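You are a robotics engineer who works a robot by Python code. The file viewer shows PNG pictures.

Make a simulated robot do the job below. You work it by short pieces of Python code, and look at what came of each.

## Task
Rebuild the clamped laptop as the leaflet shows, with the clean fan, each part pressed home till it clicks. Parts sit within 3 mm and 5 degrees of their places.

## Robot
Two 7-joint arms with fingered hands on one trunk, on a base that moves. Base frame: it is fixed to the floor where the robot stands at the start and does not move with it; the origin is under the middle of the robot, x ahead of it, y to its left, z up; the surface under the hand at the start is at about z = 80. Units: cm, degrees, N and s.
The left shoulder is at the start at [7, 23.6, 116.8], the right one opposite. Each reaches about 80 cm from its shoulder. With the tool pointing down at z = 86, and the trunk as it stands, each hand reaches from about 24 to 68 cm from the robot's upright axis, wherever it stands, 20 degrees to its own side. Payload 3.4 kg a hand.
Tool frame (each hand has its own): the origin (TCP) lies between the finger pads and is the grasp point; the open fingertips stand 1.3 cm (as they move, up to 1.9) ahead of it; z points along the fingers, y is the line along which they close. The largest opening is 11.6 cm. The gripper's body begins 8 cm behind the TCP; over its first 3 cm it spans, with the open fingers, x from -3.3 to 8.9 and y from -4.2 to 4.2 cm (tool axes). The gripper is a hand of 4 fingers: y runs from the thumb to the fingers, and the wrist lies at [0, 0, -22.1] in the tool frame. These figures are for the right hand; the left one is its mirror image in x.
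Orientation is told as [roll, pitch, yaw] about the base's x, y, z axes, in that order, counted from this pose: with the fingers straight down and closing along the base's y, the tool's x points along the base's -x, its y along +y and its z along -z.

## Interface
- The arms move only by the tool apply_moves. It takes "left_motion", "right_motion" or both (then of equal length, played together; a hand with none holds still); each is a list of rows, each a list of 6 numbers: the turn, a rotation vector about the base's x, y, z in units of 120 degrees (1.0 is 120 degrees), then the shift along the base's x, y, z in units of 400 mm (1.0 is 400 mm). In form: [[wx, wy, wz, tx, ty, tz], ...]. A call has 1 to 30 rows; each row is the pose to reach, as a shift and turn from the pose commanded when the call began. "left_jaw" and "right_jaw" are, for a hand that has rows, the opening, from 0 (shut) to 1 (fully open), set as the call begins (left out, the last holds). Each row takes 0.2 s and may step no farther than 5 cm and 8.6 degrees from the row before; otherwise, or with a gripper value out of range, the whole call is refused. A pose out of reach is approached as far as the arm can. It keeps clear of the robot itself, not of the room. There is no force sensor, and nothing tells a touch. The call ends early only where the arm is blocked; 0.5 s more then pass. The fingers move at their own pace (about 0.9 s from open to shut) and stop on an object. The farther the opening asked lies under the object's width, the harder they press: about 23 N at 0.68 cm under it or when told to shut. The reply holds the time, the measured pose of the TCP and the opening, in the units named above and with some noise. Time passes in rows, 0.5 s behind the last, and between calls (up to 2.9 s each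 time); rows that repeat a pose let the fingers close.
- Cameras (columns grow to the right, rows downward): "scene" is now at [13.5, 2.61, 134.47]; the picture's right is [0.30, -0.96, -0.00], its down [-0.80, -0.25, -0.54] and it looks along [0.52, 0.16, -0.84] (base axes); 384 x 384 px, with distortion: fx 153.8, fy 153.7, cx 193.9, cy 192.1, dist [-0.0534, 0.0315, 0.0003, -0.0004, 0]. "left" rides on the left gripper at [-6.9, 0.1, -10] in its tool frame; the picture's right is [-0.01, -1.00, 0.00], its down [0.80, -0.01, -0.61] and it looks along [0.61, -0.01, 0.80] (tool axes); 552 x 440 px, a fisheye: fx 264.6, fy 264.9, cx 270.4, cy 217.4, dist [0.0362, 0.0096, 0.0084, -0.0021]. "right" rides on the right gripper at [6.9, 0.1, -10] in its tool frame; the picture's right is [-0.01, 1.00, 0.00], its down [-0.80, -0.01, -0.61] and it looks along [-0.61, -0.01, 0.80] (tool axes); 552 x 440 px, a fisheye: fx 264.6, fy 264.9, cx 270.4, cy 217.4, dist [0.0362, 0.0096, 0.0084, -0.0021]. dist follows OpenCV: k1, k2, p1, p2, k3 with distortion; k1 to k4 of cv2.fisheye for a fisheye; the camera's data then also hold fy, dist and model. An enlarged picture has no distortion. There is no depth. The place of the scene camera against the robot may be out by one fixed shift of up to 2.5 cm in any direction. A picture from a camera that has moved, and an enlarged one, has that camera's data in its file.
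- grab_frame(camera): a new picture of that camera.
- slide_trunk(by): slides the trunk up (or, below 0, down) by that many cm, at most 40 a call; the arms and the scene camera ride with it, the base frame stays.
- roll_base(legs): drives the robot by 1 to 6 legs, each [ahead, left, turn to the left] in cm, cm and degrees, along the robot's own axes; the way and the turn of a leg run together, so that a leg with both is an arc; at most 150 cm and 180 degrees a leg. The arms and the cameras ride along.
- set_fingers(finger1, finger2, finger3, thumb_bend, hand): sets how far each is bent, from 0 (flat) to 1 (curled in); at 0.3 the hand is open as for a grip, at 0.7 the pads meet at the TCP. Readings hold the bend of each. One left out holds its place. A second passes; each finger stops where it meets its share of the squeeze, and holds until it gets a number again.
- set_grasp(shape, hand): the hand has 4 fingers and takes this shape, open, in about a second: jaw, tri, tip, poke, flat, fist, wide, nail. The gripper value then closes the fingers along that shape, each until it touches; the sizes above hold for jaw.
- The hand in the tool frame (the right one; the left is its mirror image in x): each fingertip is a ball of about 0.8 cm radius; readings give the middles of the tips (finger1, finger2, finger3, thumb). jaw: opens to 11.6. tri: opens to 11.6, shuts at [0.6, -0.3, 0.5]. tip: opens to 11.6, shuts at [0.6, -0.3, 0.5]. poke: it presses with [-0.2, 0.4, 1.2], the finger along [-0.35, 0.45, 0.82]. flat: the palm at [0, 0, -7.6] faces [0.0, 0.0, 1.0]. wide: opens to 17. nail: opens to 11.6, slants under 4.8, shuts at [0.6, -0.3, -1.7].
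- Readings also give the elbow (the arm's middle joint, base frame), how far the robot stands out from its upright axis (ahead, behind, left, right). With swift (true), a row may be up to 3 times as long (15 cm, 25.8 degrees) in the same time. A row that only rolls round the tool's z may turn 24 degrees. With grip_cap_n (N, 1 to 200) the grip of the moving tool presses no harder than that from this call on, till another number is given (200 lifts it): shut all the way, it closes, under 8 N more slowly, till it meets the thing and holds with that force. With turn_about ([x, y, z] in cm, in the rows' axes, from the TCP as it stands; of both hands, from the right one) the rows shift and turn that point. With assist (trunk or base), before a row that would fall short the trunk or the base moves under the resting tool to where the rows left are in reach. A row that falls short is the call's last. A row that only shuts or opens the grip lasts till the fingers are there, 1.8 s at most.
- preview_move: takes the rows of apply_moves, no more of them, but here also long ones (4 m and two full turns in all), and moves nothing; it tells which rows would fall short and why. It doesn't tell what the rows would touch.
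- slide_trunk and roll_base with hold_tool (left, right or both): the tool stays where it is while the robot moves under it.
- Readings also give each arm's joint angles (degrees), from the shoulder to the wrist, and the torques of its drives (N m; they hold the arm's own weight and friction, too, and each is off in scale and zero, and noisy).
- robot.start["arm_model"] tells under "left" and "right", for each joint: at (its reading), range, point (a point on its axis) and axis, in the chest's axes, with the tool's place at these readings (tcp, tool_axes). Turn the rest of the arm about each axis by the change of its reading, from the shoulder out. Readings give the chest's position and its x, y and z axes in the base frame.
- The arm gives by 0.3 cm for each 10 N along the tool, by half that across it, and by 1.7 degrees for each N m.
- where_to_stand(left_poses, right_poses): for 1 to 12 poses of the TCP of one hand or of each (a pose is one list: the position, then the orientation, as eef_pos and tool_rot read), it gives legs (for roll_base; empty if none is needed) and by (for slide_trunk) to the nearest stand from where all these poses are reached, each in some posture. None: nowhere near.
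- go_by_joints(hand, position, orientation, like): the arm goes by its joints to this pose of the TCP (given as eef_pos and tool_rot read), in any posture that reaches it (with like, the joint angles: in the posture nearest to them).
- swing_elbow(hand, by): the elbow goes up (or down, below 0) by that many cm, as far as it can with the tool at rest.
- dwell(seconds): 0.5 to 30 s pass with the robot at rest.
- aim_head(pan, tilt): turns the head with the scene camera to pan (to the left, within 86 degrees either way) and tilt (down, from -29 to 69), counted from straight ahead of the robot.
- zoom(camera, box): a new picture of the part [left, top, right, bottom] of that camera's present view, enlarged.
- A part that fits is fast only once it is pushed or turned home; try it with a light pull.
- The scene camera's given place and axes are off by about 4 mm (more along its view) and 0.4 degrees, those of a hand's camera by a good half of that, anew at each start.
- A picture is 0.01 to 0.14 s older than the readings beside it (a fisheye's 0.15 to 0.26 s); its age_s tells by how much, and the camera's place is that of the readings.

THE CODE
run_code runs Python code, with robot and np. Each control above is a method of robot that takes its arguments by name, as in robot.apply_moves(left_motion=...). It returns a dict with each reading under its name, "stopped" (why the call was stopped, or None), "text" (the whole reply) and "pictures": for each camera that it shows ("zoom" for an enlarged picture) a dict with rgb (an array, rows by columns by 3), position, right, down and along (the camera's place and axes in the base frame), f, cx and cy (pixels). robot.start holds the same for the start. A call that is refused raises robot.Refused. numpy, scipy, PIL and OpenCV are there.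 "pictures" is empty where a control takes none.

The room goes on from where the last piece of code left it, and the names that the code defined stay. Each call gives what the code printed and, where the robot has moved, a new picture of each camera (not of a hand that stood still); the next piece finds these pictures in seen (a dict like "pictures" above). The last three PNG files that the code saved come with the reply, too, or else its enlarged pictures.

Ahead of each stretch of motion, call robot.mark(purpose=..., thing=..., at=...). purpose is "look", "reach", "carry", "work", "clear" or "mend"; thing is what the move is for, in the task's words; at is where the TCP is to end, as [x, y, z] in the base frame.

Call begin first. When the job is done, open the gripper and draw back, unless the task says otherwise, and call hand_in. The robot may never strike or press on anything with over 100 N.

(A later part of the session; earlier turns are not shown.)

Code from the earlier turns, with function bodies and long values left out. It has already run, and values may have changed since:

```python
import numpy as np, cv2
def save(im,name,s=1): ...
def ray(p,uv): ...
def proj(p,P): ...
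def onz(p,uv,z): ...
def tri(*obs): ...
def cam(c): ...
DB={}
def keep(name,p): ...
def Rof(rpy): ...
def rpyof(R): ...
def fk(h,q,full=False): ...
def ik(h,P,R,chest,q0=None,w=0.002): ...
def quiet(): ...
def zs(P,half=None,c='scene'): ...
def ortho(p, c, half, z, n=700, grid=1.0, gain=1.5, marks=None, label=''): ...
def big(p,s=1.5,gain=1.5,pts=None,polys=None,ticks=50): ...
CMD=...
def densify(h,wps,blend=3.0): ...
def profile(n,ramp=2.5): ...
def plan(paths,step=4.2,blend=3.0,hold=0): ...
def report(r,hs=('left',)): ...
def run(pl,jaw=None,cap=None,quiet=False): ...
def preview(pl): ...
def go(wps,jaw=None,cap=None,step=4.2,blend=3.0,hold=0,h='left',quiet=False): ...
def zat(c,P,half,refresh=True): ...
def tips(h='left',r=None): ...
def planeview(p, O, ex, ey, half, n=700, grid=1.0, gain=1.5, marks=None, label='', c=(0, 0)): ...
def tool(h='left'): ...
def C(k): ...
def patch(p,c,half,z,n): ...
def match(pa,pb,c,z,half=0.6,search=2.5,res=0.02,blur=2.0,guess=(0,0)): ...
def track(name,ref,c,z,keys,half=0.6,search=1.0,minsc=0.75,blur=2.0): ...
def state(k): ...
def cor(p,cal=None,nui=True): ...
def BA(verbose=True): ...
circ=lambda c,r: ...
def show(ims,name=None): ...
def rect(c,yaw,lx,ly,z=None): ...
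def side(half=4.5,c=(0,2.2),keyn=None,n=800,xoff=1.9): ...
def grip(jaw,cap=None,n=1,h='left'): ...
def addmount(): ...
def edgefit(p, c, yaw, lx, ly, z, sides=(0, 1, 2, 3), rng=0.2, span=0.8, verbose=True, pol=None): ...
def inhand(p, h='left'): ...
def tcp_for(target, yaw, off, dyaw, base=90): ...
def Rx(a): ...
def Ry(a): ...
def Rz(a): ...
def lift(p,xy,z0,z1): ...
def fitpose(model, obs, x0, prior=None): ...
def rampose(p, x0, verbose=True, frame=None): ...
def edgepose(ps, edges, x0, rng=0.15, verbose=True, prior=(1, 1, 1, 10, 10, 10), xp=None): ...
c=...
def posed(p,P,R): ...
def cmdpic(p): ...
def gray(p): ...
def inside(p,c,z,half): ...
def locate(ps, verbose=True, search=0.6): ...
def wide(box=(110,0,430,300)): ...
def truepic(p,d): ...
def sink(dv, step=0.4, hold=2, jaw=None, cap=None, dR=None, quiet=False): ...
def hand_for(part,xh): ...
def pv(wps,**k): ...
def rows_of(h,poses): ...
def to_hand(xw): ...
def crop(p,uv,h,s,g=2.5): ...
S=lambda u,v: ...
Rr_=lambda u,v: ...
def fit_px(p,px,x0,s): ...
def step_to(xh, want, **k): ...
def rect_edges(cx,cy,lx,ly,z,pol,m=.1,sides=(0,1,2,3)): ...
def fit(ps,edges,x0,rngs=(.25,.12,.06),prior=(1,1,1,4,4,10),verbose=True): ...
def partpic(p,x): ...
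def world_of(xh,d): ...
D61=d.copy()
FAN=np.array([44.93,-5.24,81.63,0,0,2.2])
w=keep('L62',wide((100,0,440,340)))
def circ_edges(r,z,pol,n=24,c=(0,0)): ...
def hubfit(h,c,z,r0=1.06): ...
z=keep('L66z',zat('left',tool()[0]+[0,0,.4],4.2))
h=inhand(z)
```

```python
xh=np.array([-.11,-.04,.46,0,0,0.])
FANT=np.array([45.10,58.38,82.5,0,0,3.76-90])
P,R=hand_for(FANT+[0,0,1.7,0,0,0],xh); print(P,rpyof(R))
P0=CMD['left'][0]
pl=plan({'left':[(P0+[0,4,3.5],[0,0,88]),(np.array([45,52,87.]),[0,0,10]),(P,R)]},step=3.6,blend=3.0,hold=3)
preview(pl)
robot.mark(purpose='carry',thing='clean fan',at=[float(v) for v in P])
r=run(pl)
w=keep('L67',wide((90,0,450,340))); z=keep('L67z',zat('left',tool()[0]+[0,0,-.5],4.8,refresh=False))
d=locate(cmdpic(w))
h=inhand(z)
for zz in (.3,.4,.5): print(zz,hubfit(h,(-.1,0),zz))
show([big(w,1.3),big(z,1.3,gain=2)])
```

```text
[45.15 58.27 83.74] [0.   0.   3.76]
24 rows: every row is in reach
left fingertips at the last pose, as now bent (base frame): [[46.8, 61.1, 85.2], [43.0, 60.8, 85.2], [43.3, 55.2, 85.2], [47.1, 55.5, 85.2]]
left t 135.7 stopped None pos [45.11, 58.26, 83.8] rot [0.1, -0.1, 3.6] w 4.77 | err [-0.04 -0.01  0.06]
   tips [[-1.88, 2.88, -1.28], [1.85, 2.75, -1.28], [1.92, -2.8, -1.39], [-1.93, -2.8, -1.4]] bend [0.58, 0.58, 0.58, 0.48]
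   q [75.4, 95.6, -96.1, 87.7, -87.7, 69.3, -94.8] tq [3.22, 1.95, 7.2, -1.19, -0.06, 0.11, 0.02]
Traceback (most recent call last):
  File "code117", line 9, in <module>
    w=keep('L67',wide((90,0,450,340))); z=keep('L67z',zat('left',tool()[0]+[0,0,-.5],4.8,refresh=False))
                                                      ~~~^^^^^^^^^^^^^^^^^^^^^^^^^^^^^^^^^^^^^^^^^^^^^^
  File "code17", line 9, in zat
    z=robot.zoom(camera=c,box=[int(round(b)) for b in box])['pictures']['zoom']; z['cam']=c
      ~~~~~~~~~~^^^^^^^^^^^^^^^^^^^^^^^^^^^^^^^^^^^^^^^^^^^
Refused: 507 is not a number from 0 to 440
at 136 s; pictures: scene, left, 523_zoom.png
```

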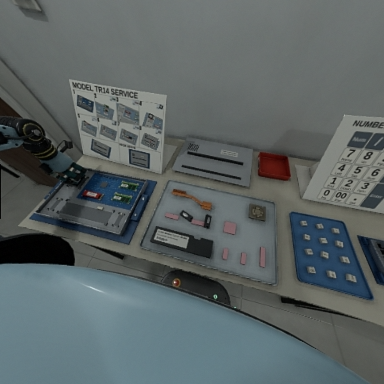

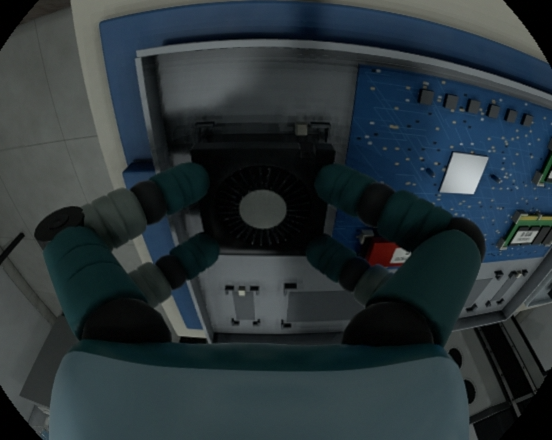

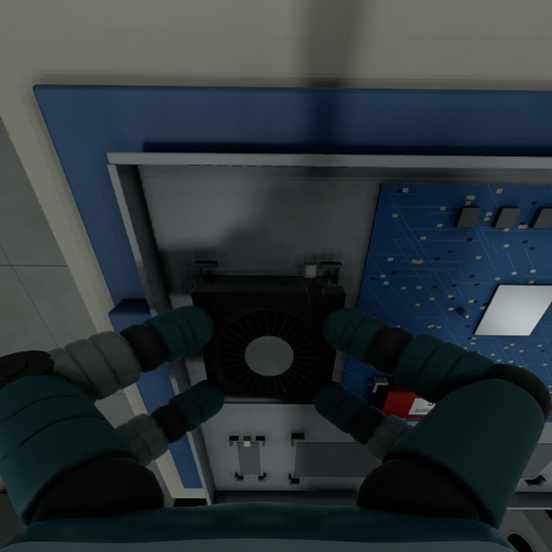

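```python
z=keep('L67z',zat('left',tool()[0]+[0.5,0,-.5],4.8)); w=keep('L67',wide((250,0,552,300)))
d=locate([cmdpic(w)])
h=inhand(z)
for zz in (.3,.4,.5): print(zz,hubfit(h,(-.1,0),zz))
FANE=rect_edges(0,0,5.72,5.72,0,-1,m=.15,sides=(1,))
tz=truepic(z,d)
xw=world_of(xh,d); print('fan',xw)
G=[rect((45.10,58.38),3.76,6.25,6.25,82.05)]
show([big(z,1.3,gain=2.5),ortho(tz,(46.5,58.4),4,82.05,n=720,grid=.5,gain=3,marks=G)])
```

```text
TCP true-cmd [-0.16 -0.06 -0.07] yaw -0.08 n 89 inl 85
0.3 [-0.1  -0.1   1.06]
0.4 [-0.1  -0.02  1.05]
0.5 [-0.1   0.05  1.04]
fan [ 44.94  58.32  84.13   0.     0.   -86.32]
at 136 s; pictures: v083.png
```

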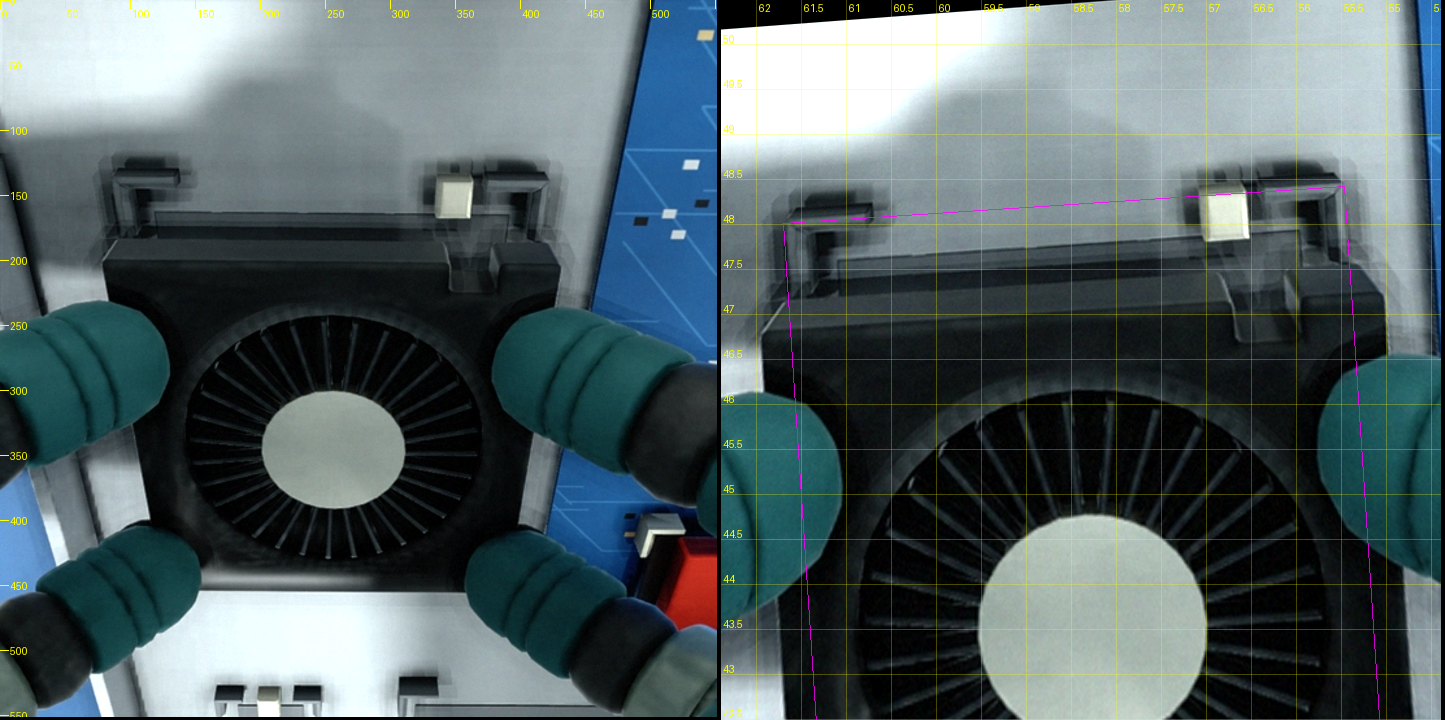

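```python
xh=np.array([-.10,-.03,.40,0,0,0.])
xw=world_of(xh,d); dv=np.r_[FANT[:2],83.2]-xw[:3]; print(dv)
r=go([(CMD['left'][0]+dv,None)],step=.5,hold=3)
z=keep('L68z',zat('left',tool()[0]+[1.2,0,-.5],4.2)); w=keep('L68',wide((250,0,552,300)))
d=locate([cmdpic(w)])
h=inhand(z)
for zz in (.3,.4,.5): print(zz,hubfit(h,(-.1,0),zz))
tz=truepic(z,d)
xw=world_of(xh,d); print('fan',xw)
show([big(z,1.3,gain=2.5,polys=[rect(xw[:2],3.76,5.75,5.75,xw[2]),rect(xw[:2],3.76,5.75,5.75,xw[2]-.95)]),ortho(tz,(46.5,58.4),4,82.05,n=720,grid=.5,gain=3,marks=G)])
```

```text
[ 0.15  0.07 -0.87]
left t 136.8 stopped None pos [45.24, 58.22, 83.06] rot [0.1, -0.1, 3.6] w 4.77 | err [-0.06 -0.12  0.19]
   tips [[-1.88, 2.88, -1.28], [1.85, 2.75, -1.28], [1.92, -2.8, -1.39], [-1.93, -2.8, -1.4]] bend [0.58, 0.58, 0.58, 0.48]
   q [74.7, 94.6, -96.7, 86.5, -87.3, 68.0, -95.1] tq [3.33, 1.96, 6.65, -1.61, -0.01, 0.06, 0.03]
TCP true-cmd [-0.15 -0.11  0.07] yaw -0.08 n 84 inl 79
0.3 [-0.1  -0.1   1.06]
0.4 [-0.1  -0.03  1.05]
0.5 [-0.1   0.05  1.04]
fan [ 45.11  58.34  83.34   0.     0.   -86.32]
at 137 s; pictures: scene, left, v084.png
```

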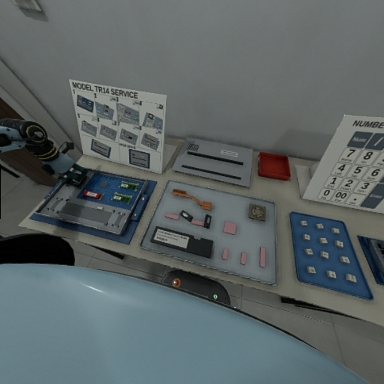

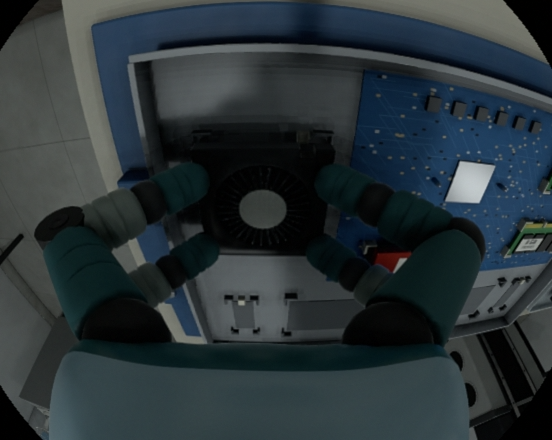

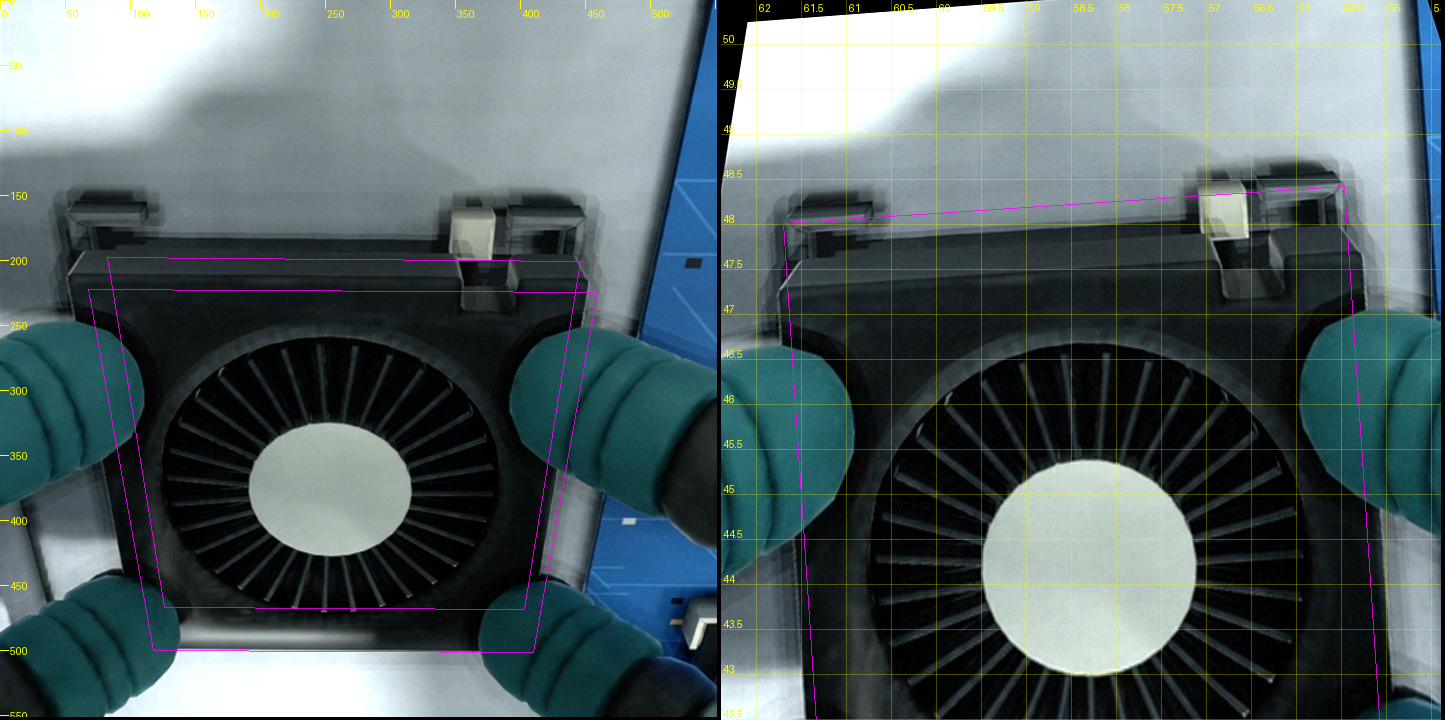

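```python
r=go([(CMD['left'][0]+[0,0.04,-.8],None)],step=.3,hold=3)
def fanlook(k):
    global d,tz,xw
    z=keep(k+'z',zat('left',tool()[0]+[1.2,0,-.5],4.2)); w=keep(k,wide((250,0,552,300)))
    d=locate([cmdpic(w)]); h=inhand(z)
    f=[hubfit(h,(-.1,0),zz) for zz in (.2,.6)]; t=(1.051-f[0][2])/(f[1][2]-f[0][2]); c=f[0]+t*(f[1]-f[0]); x=np.r_[c[:2],.2+.4*t,0,0,0]
    tz=truepic(z,d); xw=world_of(x,d); print('in hand',x,'fan',xw)
    show([big(tz,1.3,gain=2.5,polys=[rect(xw[:2],3.76,5.75,5.75,xw[2])]),ortho(tz,(46.5,58.4),4,82.05,n=720,grid=.5,gain=3,marks=G)])
fanlook('L69')
```

```text
left t 138.3 stopped None pos [45.13, 58.28, 82.17] rot [0.1, -0.1, 3.6] w 4.74 | err [-0.17 -0.1   0.1 ]
   tips [[-1.95, 2.91, -1.29], [1.85, 2.75, -1.28], [1.92, -2.8, -1.39], [-1.93, -2.8, -1.4]] bend [0.58, 0.58, 0.58, 0.48]
   q [73.9, 94.0, -97.4, 85.9, -87.1, 66.5, -95.2] tq [3.16, 2.16, 5.69, -0.66, 0.1, 0.13, 0.03]
TCP true-cmd [-0.21 -0.16 -0.  ] yaw -0.07 n 85 inl 81
in hand [-0.11 -0.01  0.42  0.    0.    0.  ] fan [ 45.07  58.33  82.49   0.     0.   -86.31]
at 138 s; pictures: scene, left, v085.png
```

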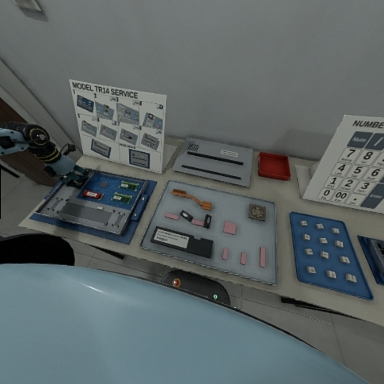

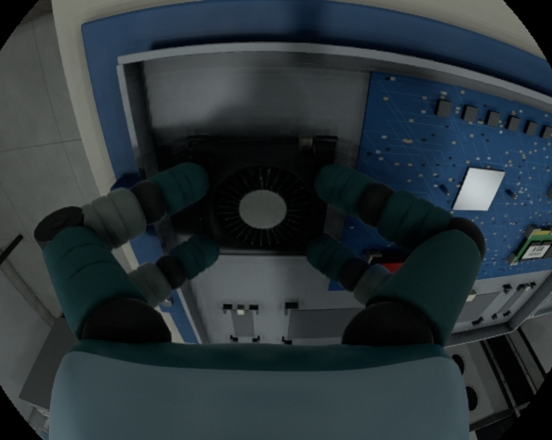

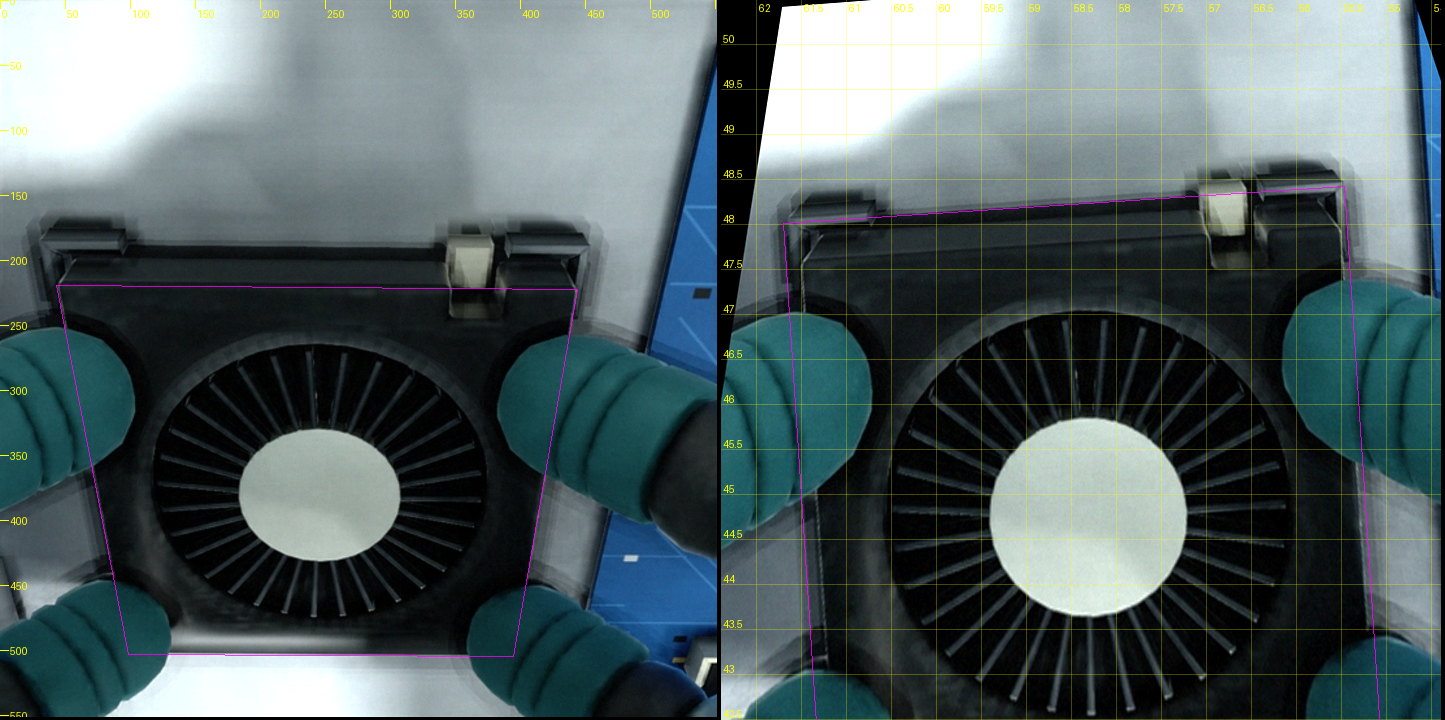

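```python
P=CMD['left'][0]+[0.03,0,-.85]
robot.mark(purpose='work',thing='clean fan (press home)',at=[float(v) for v in P])
r=go([(P,None)],step=.3,hold=2)
fanlook('L70')
```

```text
left t 139.6 stopped None pos [45.25, 58.18, 82.07] rot [0.3, -0.2, 3.6] w 4.65 | err [-0.08 -0.2   0.85]
   tips [[-1.81, 2.98, -1.31], [1.88, 2.88, -1.49], [1.92, -2.8, -1.39], [-1.93, -2.8, -1.4]] bend [0.58, 0.58, 0.59, 0.48]
   q [73.4, 93.5, -97.5, 85.3, -87.0, 65.8, -95.3] tq [-0.12, -0.1, -0.48, 0.94, 0.57, 0.4, 0.1]
TCP true-cmd [-0.36 -0.34  0.32] yaw 0.18 n 14 inl 3
in hand [-0.14 -0.01  0.47  0.    0.    0.  ] fan [ 44.95  58.18  82.01   0.     0.   -86.06]
at 140 s; pictures: scene, v086.png
```

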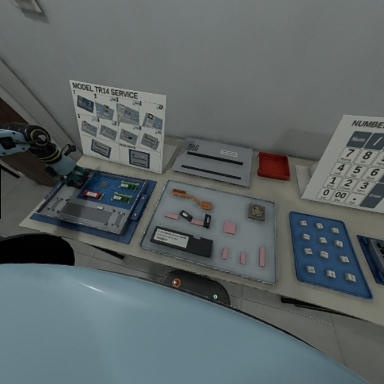

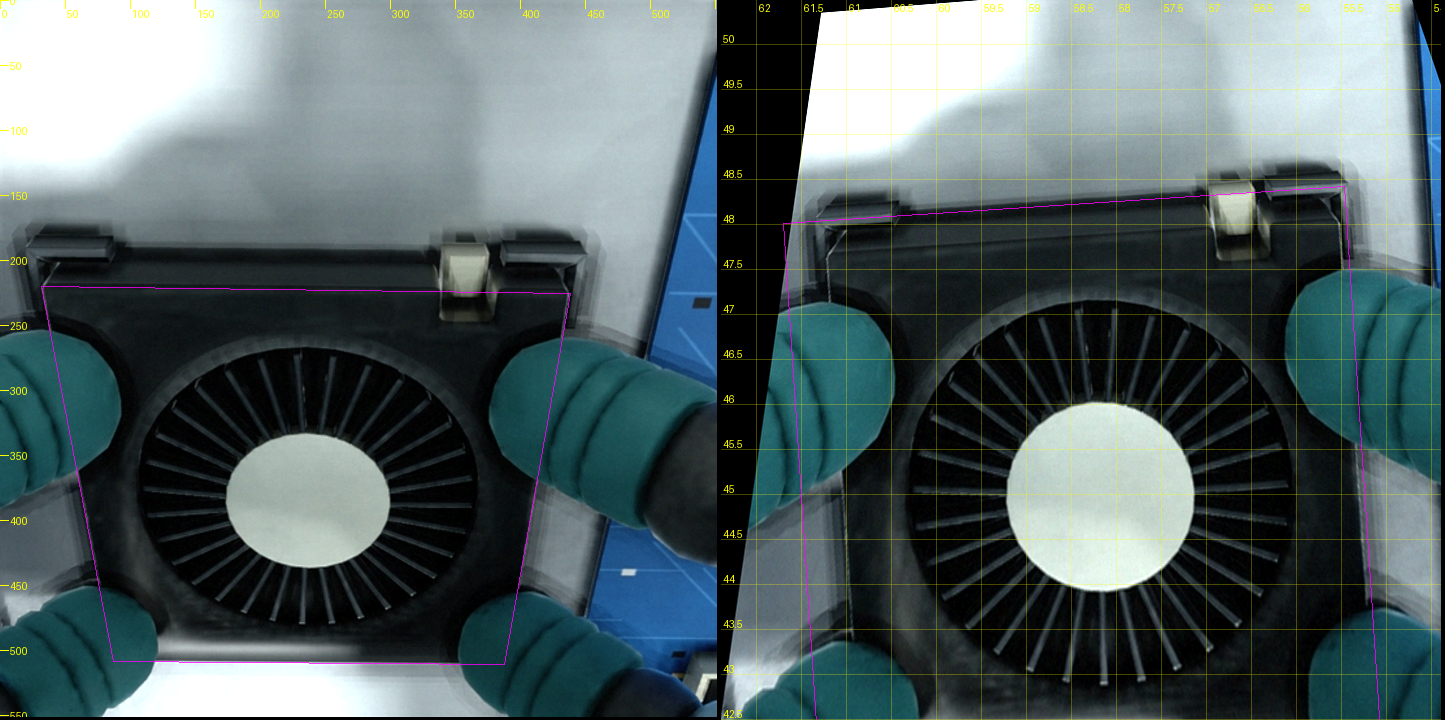

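```python
def locate2(w,d0=None,verbose=True):
    if d0 is None:
        e=tool()[0]-CMD['left'][0]; d0=np.r_[e+[-.1,-.05,-.1],0]
    c=CMD['left']
    try:
        CMD['left']=(c[0]+d0[:3],Rz(d0[3])@c[1]); d1=locate([cmdpic(w)],verbose=verbose)
    finally: CMD['left']=c
    if d1 is None: return None
    if verbose: print('  total',d0+d1)
    return d0+d1
d=locate2(DB['L70'])
xw=world_of(np.array([-.14,-.01,.47,0,0,0]),d); print(xw)
tz=truepic(DB['L70z'],d); tz0=truepic(DB['L69z'],np.array([-.21+.0,-.16,0,-.07])+np.r_[-.03,0,.85,0])
show([ortho(tz0,(47.5,56.6),1.6,82.35,n=700,grid=.25,gain=3,marks=[rect((45.1,58.38),3.76,5.75,5.75)]),ortho(tz,(47.5,56.6),1.6,82.35,n=700,grid=.25,gain=3,marks=[rect((45.1,58.38),3.76,5.75,5.75)])])
```

```text
TCP true-cmd [-0.06  0.05 -0.15] yaw 0.02 n 85 inl 54
  total [-0.24 -0.2   0.6   0.02]
[ 45.07  58.32  82.29   0.     0.   -86.22]
at 140 s; pictures: v087.png
```

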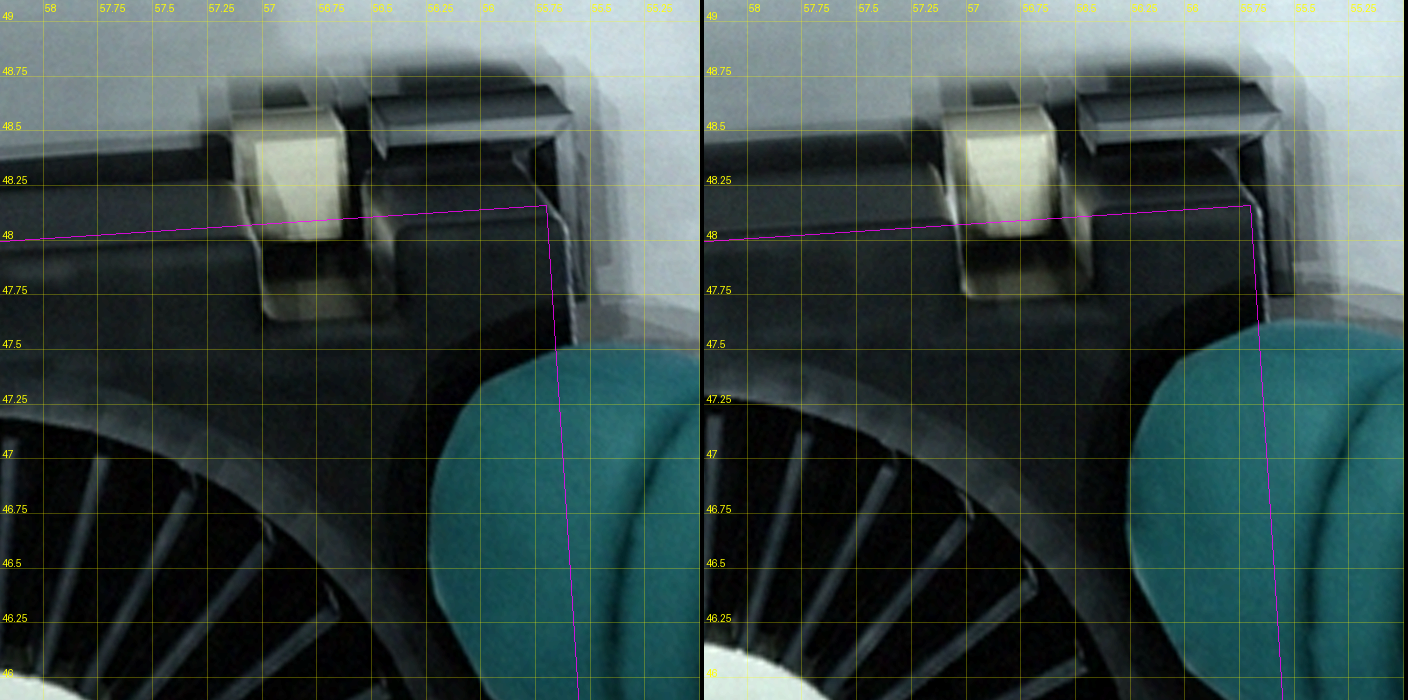

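```python
P=CMD['left'][0]+np.array([0,0,1.9])
robot.mark(purpose='work',thing='clean fan (light pull to check the click)',at=[float(v) for v in P])
r=go([(P,None)],step=.5,hold=2)
z=keep('L71z',zat('left',(45.8,58.4,82.3),4.2)); w=keep('L71',wide((250,0,552,300)))
d=locate2(w); tz=truepic(z,d)
for zz in (82.2,82.3,82.4,82.5): print(zz,hubfit(tz,(45.1,58.35),zz))
show([big(tz,1.3,gain=2.5,polys=[rect((45.08,58.34),3.76,5.75,5.75,82.32)]),ortho(tz,(47.5,56.6),1.6,82.35,n=700,grid=.25,gain=3,marks=[rect((45.1,58.38),3.76,5.75,5.75)])])
```

```text
left t 141.8 stopped None pos [45.29, 58.22, 83.29] rot [0.1, -0.2, 3.6] w 1.15 | err [-0.04 -0.16  0.17]
   tips [[-1.98, 1.38, -1.72], [1.93, 1.23, -1.64], [1.91, -1.29, -1.7], [-1.88, -1.52, -1.68]] bend [0.72, 0.72, 0.72, 0.48]
   q [74.1, 94.9, -95.7, 86.9, -87.4, 68.4, -94.9] tq [3.35, 3.49, 6.94, -0.88, -0.06, -0.1, 0.03]
TCP true-cmd [-0.06  0.   -0.03] yaw -0.06 n 98 inl 94
  total [-0.2  -0.21  0.04 -0.06]
82.2 [44.97 58.38  1.07]
82.3 [45.04 58.38  1.06]
82.4 [45.1  58.38  1.05]
82.5 [45.16 58.38  1.04]
at 142 s; pictures: scene, left, v088.png
```

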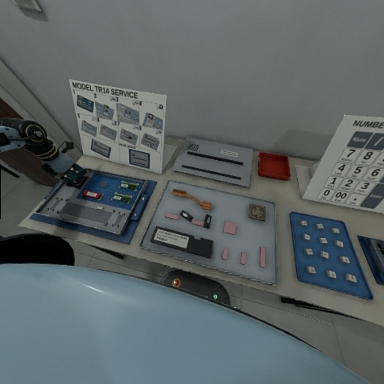

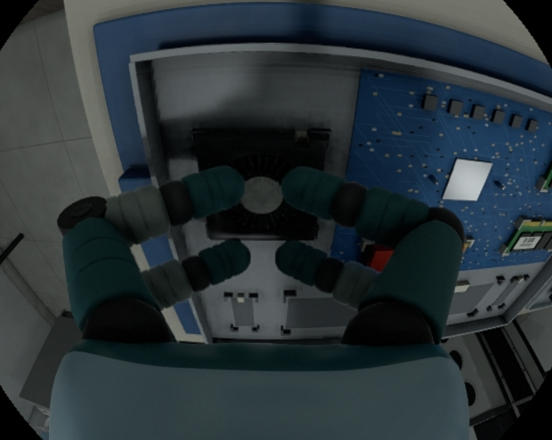

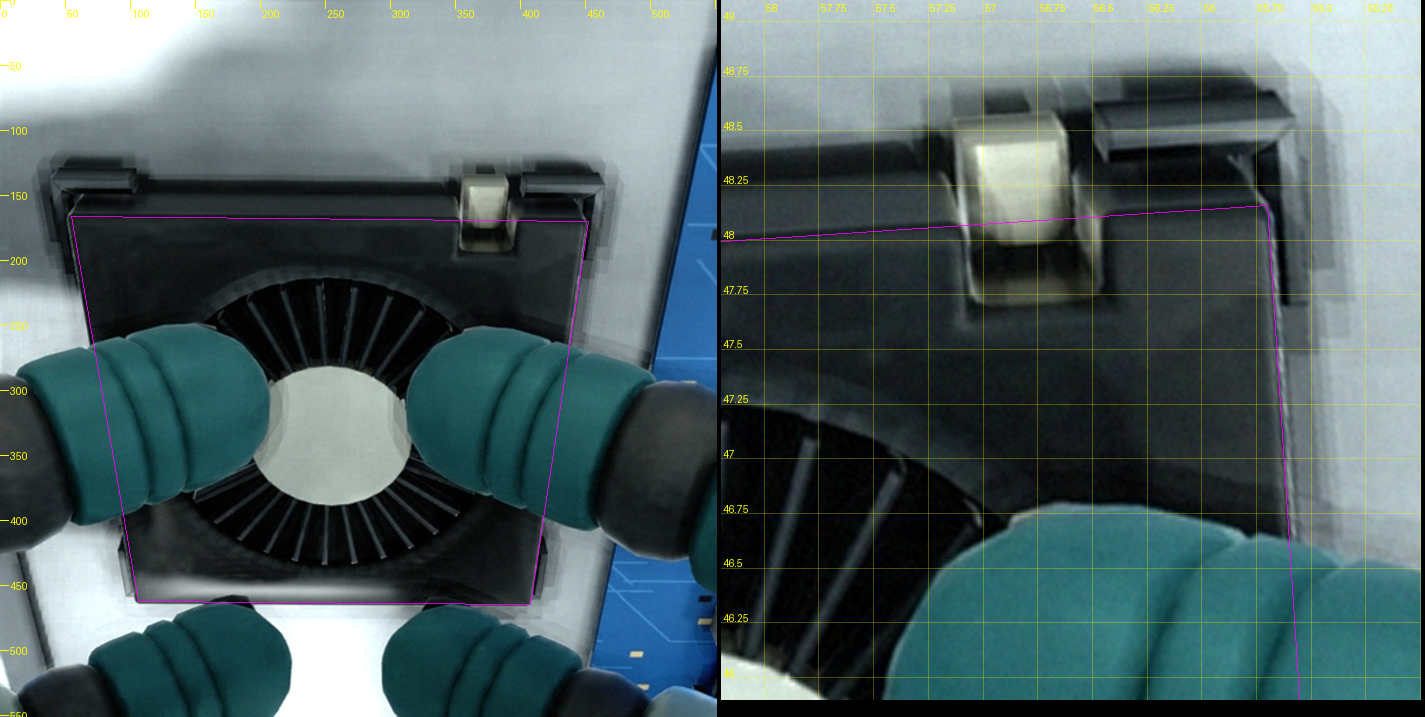

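```python
D71=d.copy()
zc=keep('L71_cpu',zat('left',(47.1,46.9,82),3.6)); TC=truepic(zc,D71)
zf=keep('L71_rear',zat('left',(50.5,57.5,82),5.5,refresh=False)); TF=truepic(zf,D71)
cam('scene')
s1=robot.zoom(camera='scene',box=[68,85,172,180])['pictures']['zoom']; s1['cam']='scene'; keep('S71_leaf',s1)
s2=robot.zoom(camera='scene',box=[74,115,138,165])['pictures']['zoom']; s2['cam']='scene'
s3=keep('S71_hs',zat('scene',(52,10,81.5),10))
show([big(s1,1.8),big(s2,1.8)])
show([big(zc,1.3),big(zf,1.3)])
show([big(s3,1.8),big(DB['L0_hs'],1.3)])
```

```text
at 142 s; pictures: v089.png, v090.png, v091.png
```

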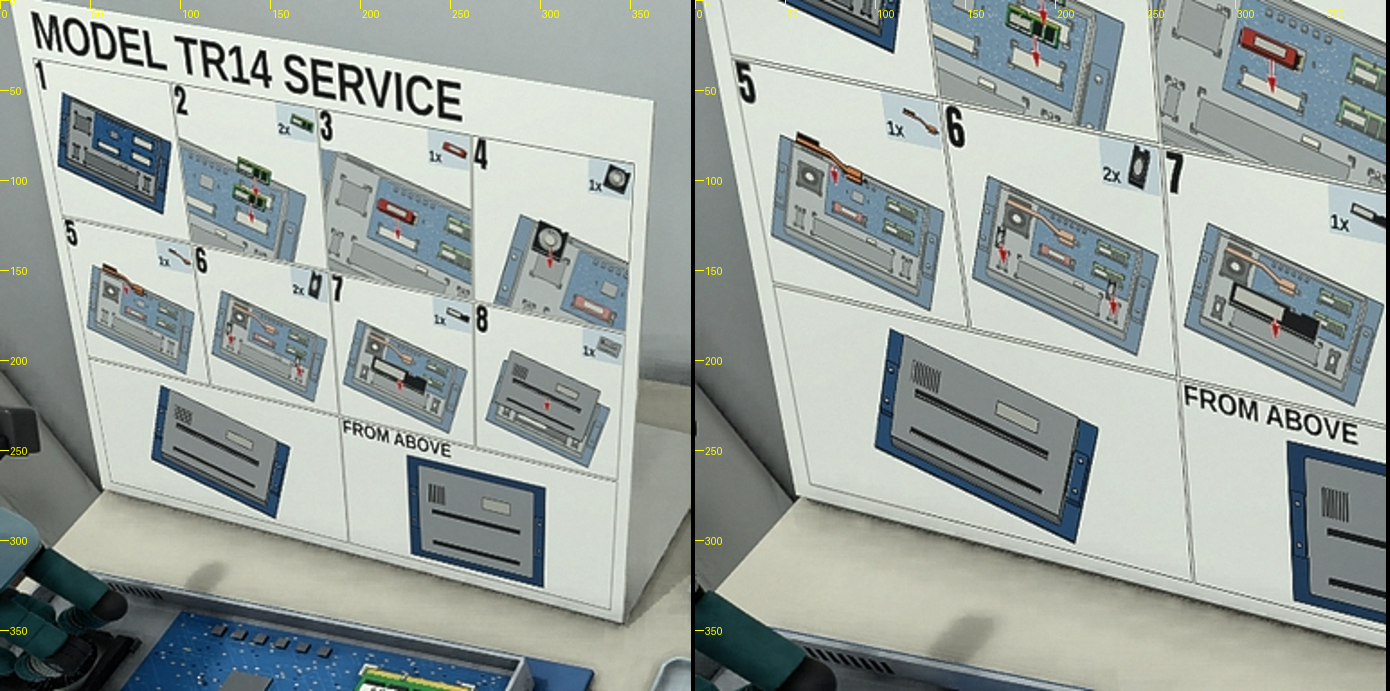

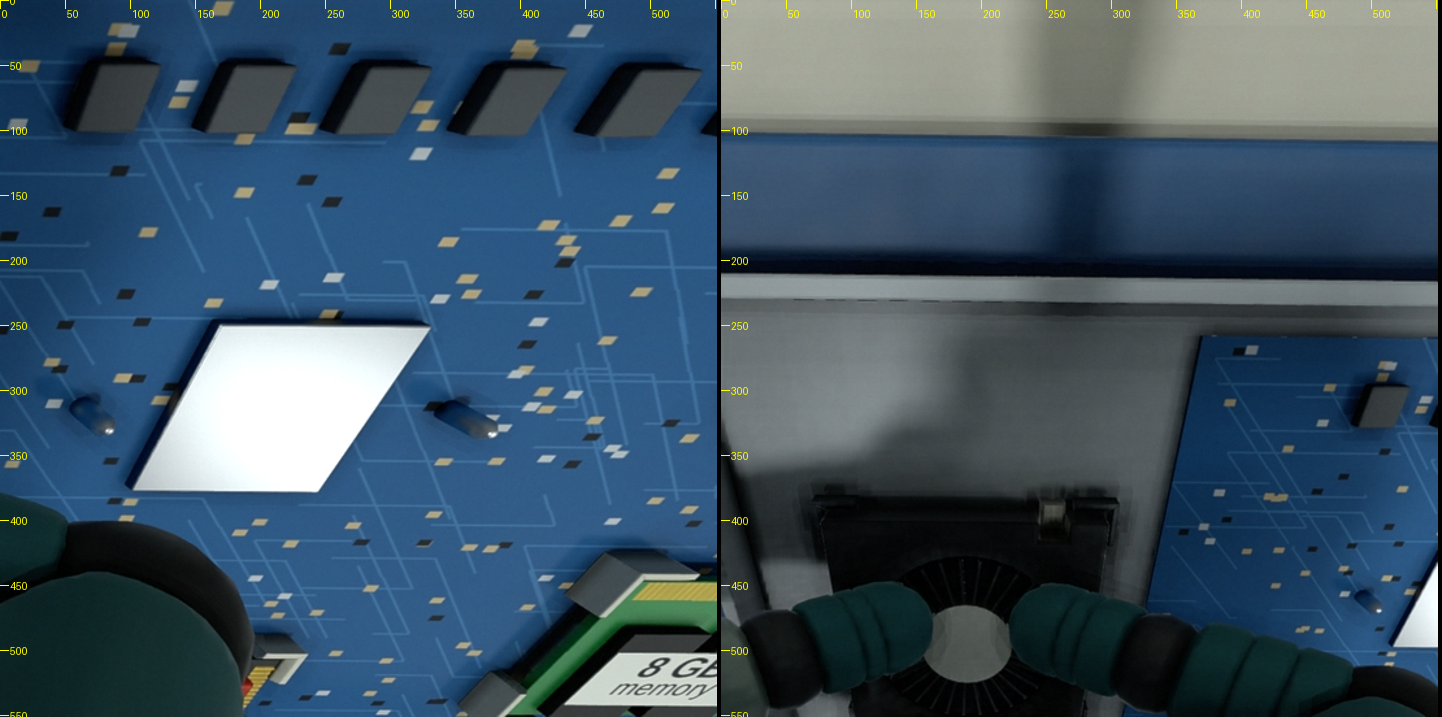

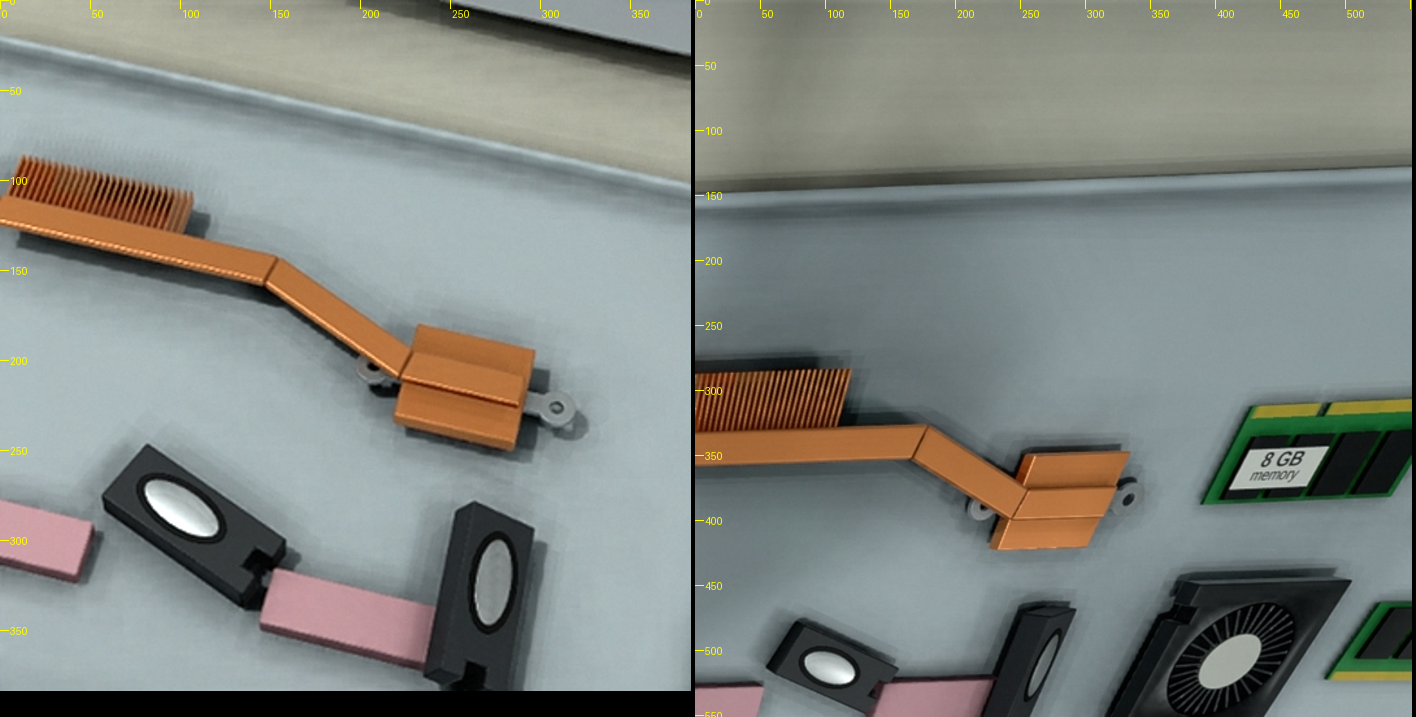

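```python
cam('right'); rz=keep('R71_hs',zat('right',(52,9,81.5),8,refresh=False)); rz2=keep('R71_plate',zat('right',(50.5,4.4,81.5),4,refresh=False))
s3=keep('S71_hs',zat('scene',(52,11,81.5),11)); s4=keep('S71_plate',zat('scene',(50.7,5,81.5),5,refresh=False)); s5=keep('S71_fins',zat('scene',(53,16,81.5),5,refresh=False))
show([big(rz,1.3),big(rz2,1.3)])
show([big(s4,1.8),big(s5,1.8)])
show([big(DB['R0_hs'],1.3),big(DB['L2_full'],1.3)])
```

```text
at 142 s; pictures: v092.png, v093.png, v094.png
```

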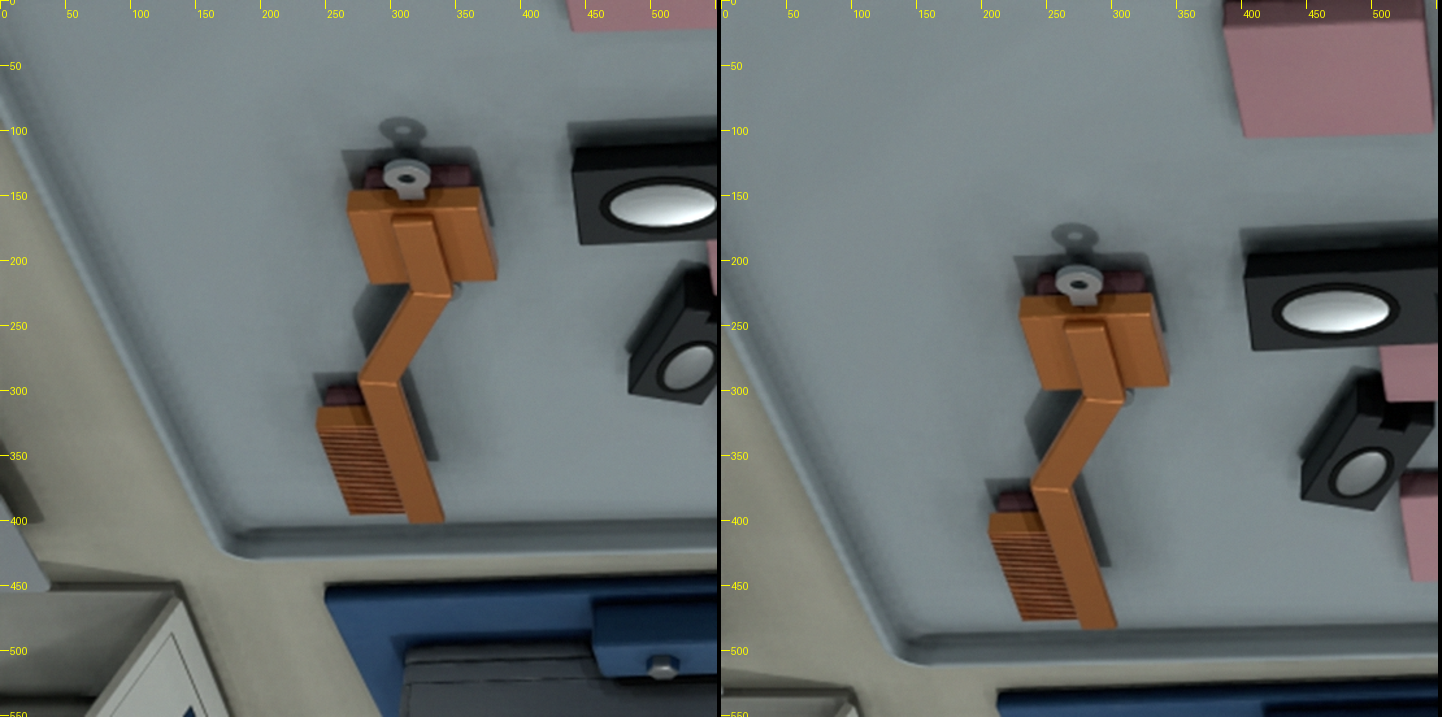

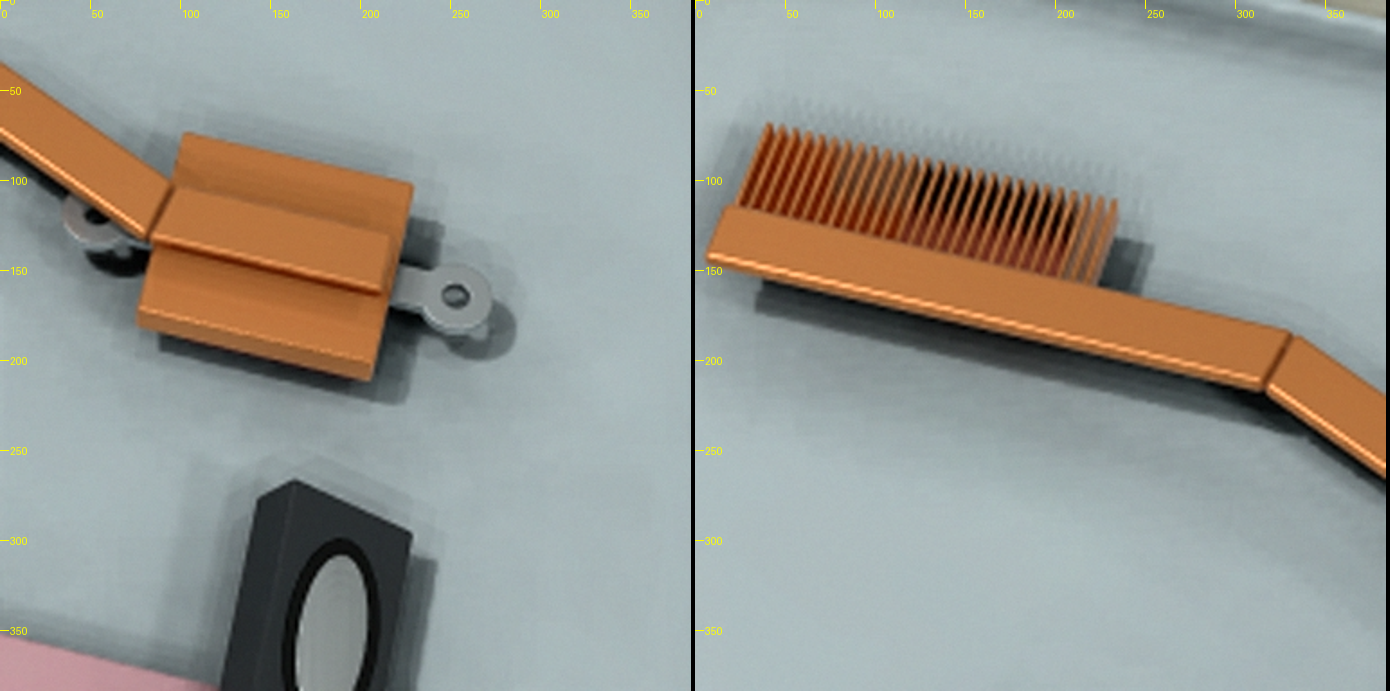

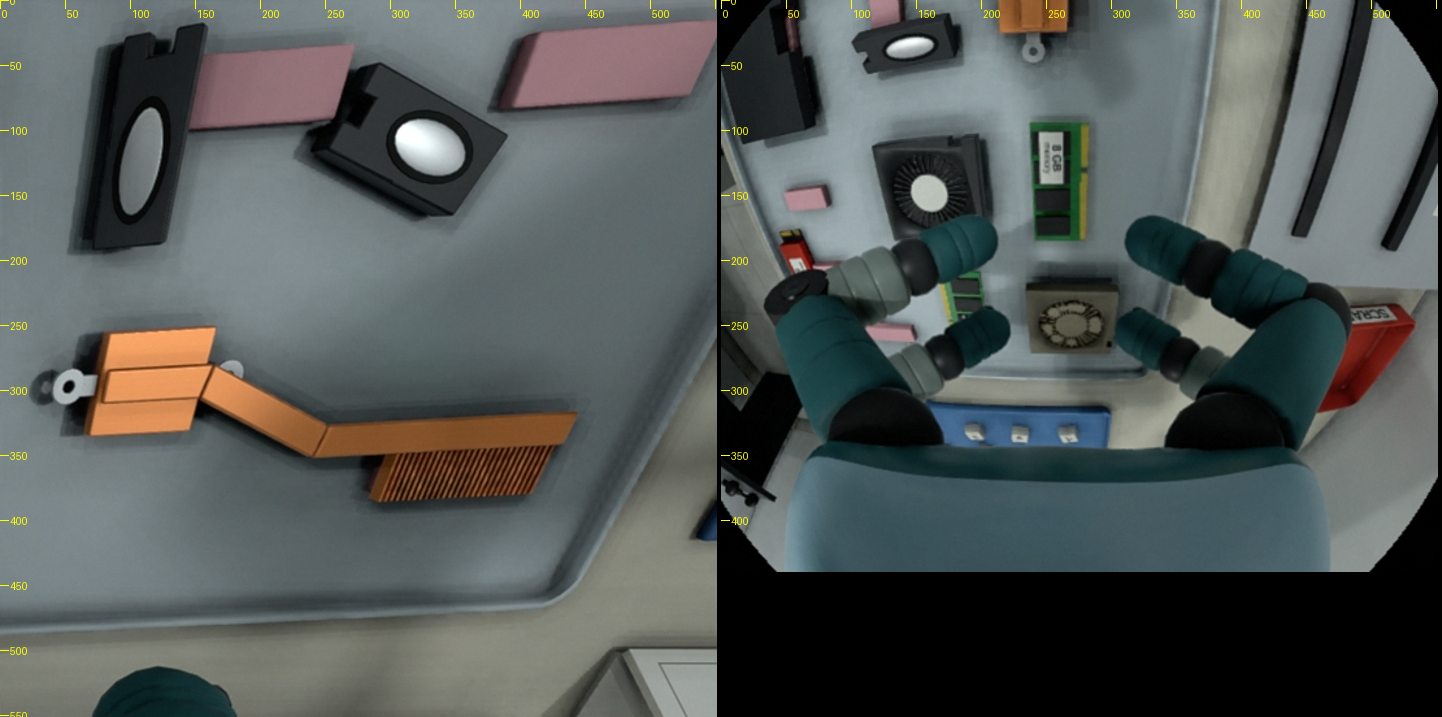

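```python
def U(x,y,s,off=0): return ((x-off+.5)/s-.5,(y+.5)/s-.5)
R0,L0,SP,SF,RH=C('R0_hs'),C('L0_hs'),C('S71_plate'),C('S71_fins'),C('R71_hs')
pts={
'pl--':[(R0,U(105,333,1.3)),(L0,U(1089,546,1.3,695)),(SP,U(373,364,1.8))],
'pl-+':[(R0,U(215,327,1.3)),(L0,U(998,549,1.3,695)),(SP,U(139,309,1.8))],
'pl++':[(R0,U(191,430,1.3)),(L0,U(1023,454,1.3,695)),(SP,U(184,132,1.8))],
'pl+-':[(R0,U(92,435,1.3)),(L0,U(1129,451,1.3,695)),(SP,U(413,184,1.8))],
'hole-':[(R0,U(68,386,1.3)),(L0,U(1129,498,1.3,695)),(SP,U(456,295,1.8)),(RH,U(406,178,1.3))],
'knee+':[(R0,U(314,457,1.3)),(L0,U(928,425,1.3,695)),(SF,U(1292,333,1.8,695))],
'knee-':[(R0,U(329,424,1.3)),(L0,U(913,458,1.3,695)),(SF,U(1266,385,1.8,695))],
'end+':[(R0,U(563,444,1.3)),(SF,U(727,204,1.8,695)),(RH,U(410,522,1.3))],
'end-':[(R0,U(577,412,1.3)),(SF,U(708,254,1.8,695)),(RH,U(445,521,1.3))],
'fin+-':[(R0,U(378,502,1.3)),(L0,U(851,369,1.3,695)),(SF,U(1116,200,1.8,695))],
'fin++':[(R0,U(531,493,1.3)),(SF,U(768,123,1.8,695)),(RH,U(350,514,1.3))],
}
HP={}
for k,o in pts.items():
    X,e=tri(*o); HP[k]=X; print(k,X,e)
print('hole+',onz(SP,U(97,217,1.8),HP['hole-'][2]))
# posts
T61=truepic(DB['L61_cpu'],np.zeros(4)); 
c=CMD['left']; CMD['left']=(np.array([41.43,47.96,82.92]),Rof([0,0,93.54])); T61=truepic(DB['L61_cpu'],D61); CMD['left']=c
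LC=C('L0_cpu')
print('post+ tip',tri((TC,U(109,430,1.3)),(T61,U(344,213,1.3))),' post- tip',tri((TC,U(492,432,1.3)),(T61,U(236,547,1.3))))
show([ortho(TC,(47.1,46.9),3.4,81.68,n=700,grid=.5),ortho(T61,(47.1,46.9),3.4,81.68,n=700,grid=.5)])
show([ortho(R0,(52,10),10,HP['knee+'][2],n=900,grid=1),ortho(LC,(47.1,46.9),3.4,81.68,n=600,grid=.5)])
```

```text
pl-- [48.92  2.59 81.3 ] [0.058, 0.038, 0.063]
pl-+ [48.78  6.   81.34] [0.031, 0.033, 0.01]
pl++ [51.78  6.3  81.08] [0.085, 0.091, 0.156]
pl+- [51.85  2.85 81.35] [0.066, 0.049, 0.061]
hole- [50.39  1.81 81.11] [0.012, 0.087, 0.024, 0.098]
knee+ [52.52 10.54 81.65] [0.059, 0.042, 0.07]
knee- [51.56 10.63 81.64] [0.067, 0.055, 0.053]
end+ [52.13 18.84 81.65] [0.1, 0.043, 0.096]
end- [51.19 18.75 81.68] [0.062, 0.063, 0.112]
fin+- [54.04 13.65 81.36] [0.04, 0.012, 0.047]
fin++ [53.75 18.87 81.4 ] [0.082, 0.039, 0.08]
hole+ [50.12  6.98 81.11]
Traceback (most recent call last):
  File "code126", line 22, in <module>
    c=CMD['left']; CMD['left']=(np.array([41.43,47.96,82.92]),Rof([0,0,93.54])); T61=truepic(DB['L61_cpu'],D61); CMD['left']=c
                                                              ~~~^^^^^^^^^^^^^
  File "code9", line 4, in Rof
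    def Rof(rpy): return Rot.from_euler('xyz',rpy,degrees=True).as_matrix()@R0
                         ~~~~~~~~~~~~~~~~~~~~~~~~~~~~~~~~~~~~~~~~~~~~~~~~~~^~~
ValueError: matmul: Input operand 1 does not have enough dimensions (has 0, gufunc core with signature (n?,k),(k,m?)->(n?,m?) requires 1)
at 142 s; pictures: none, as the robot has not moved
```

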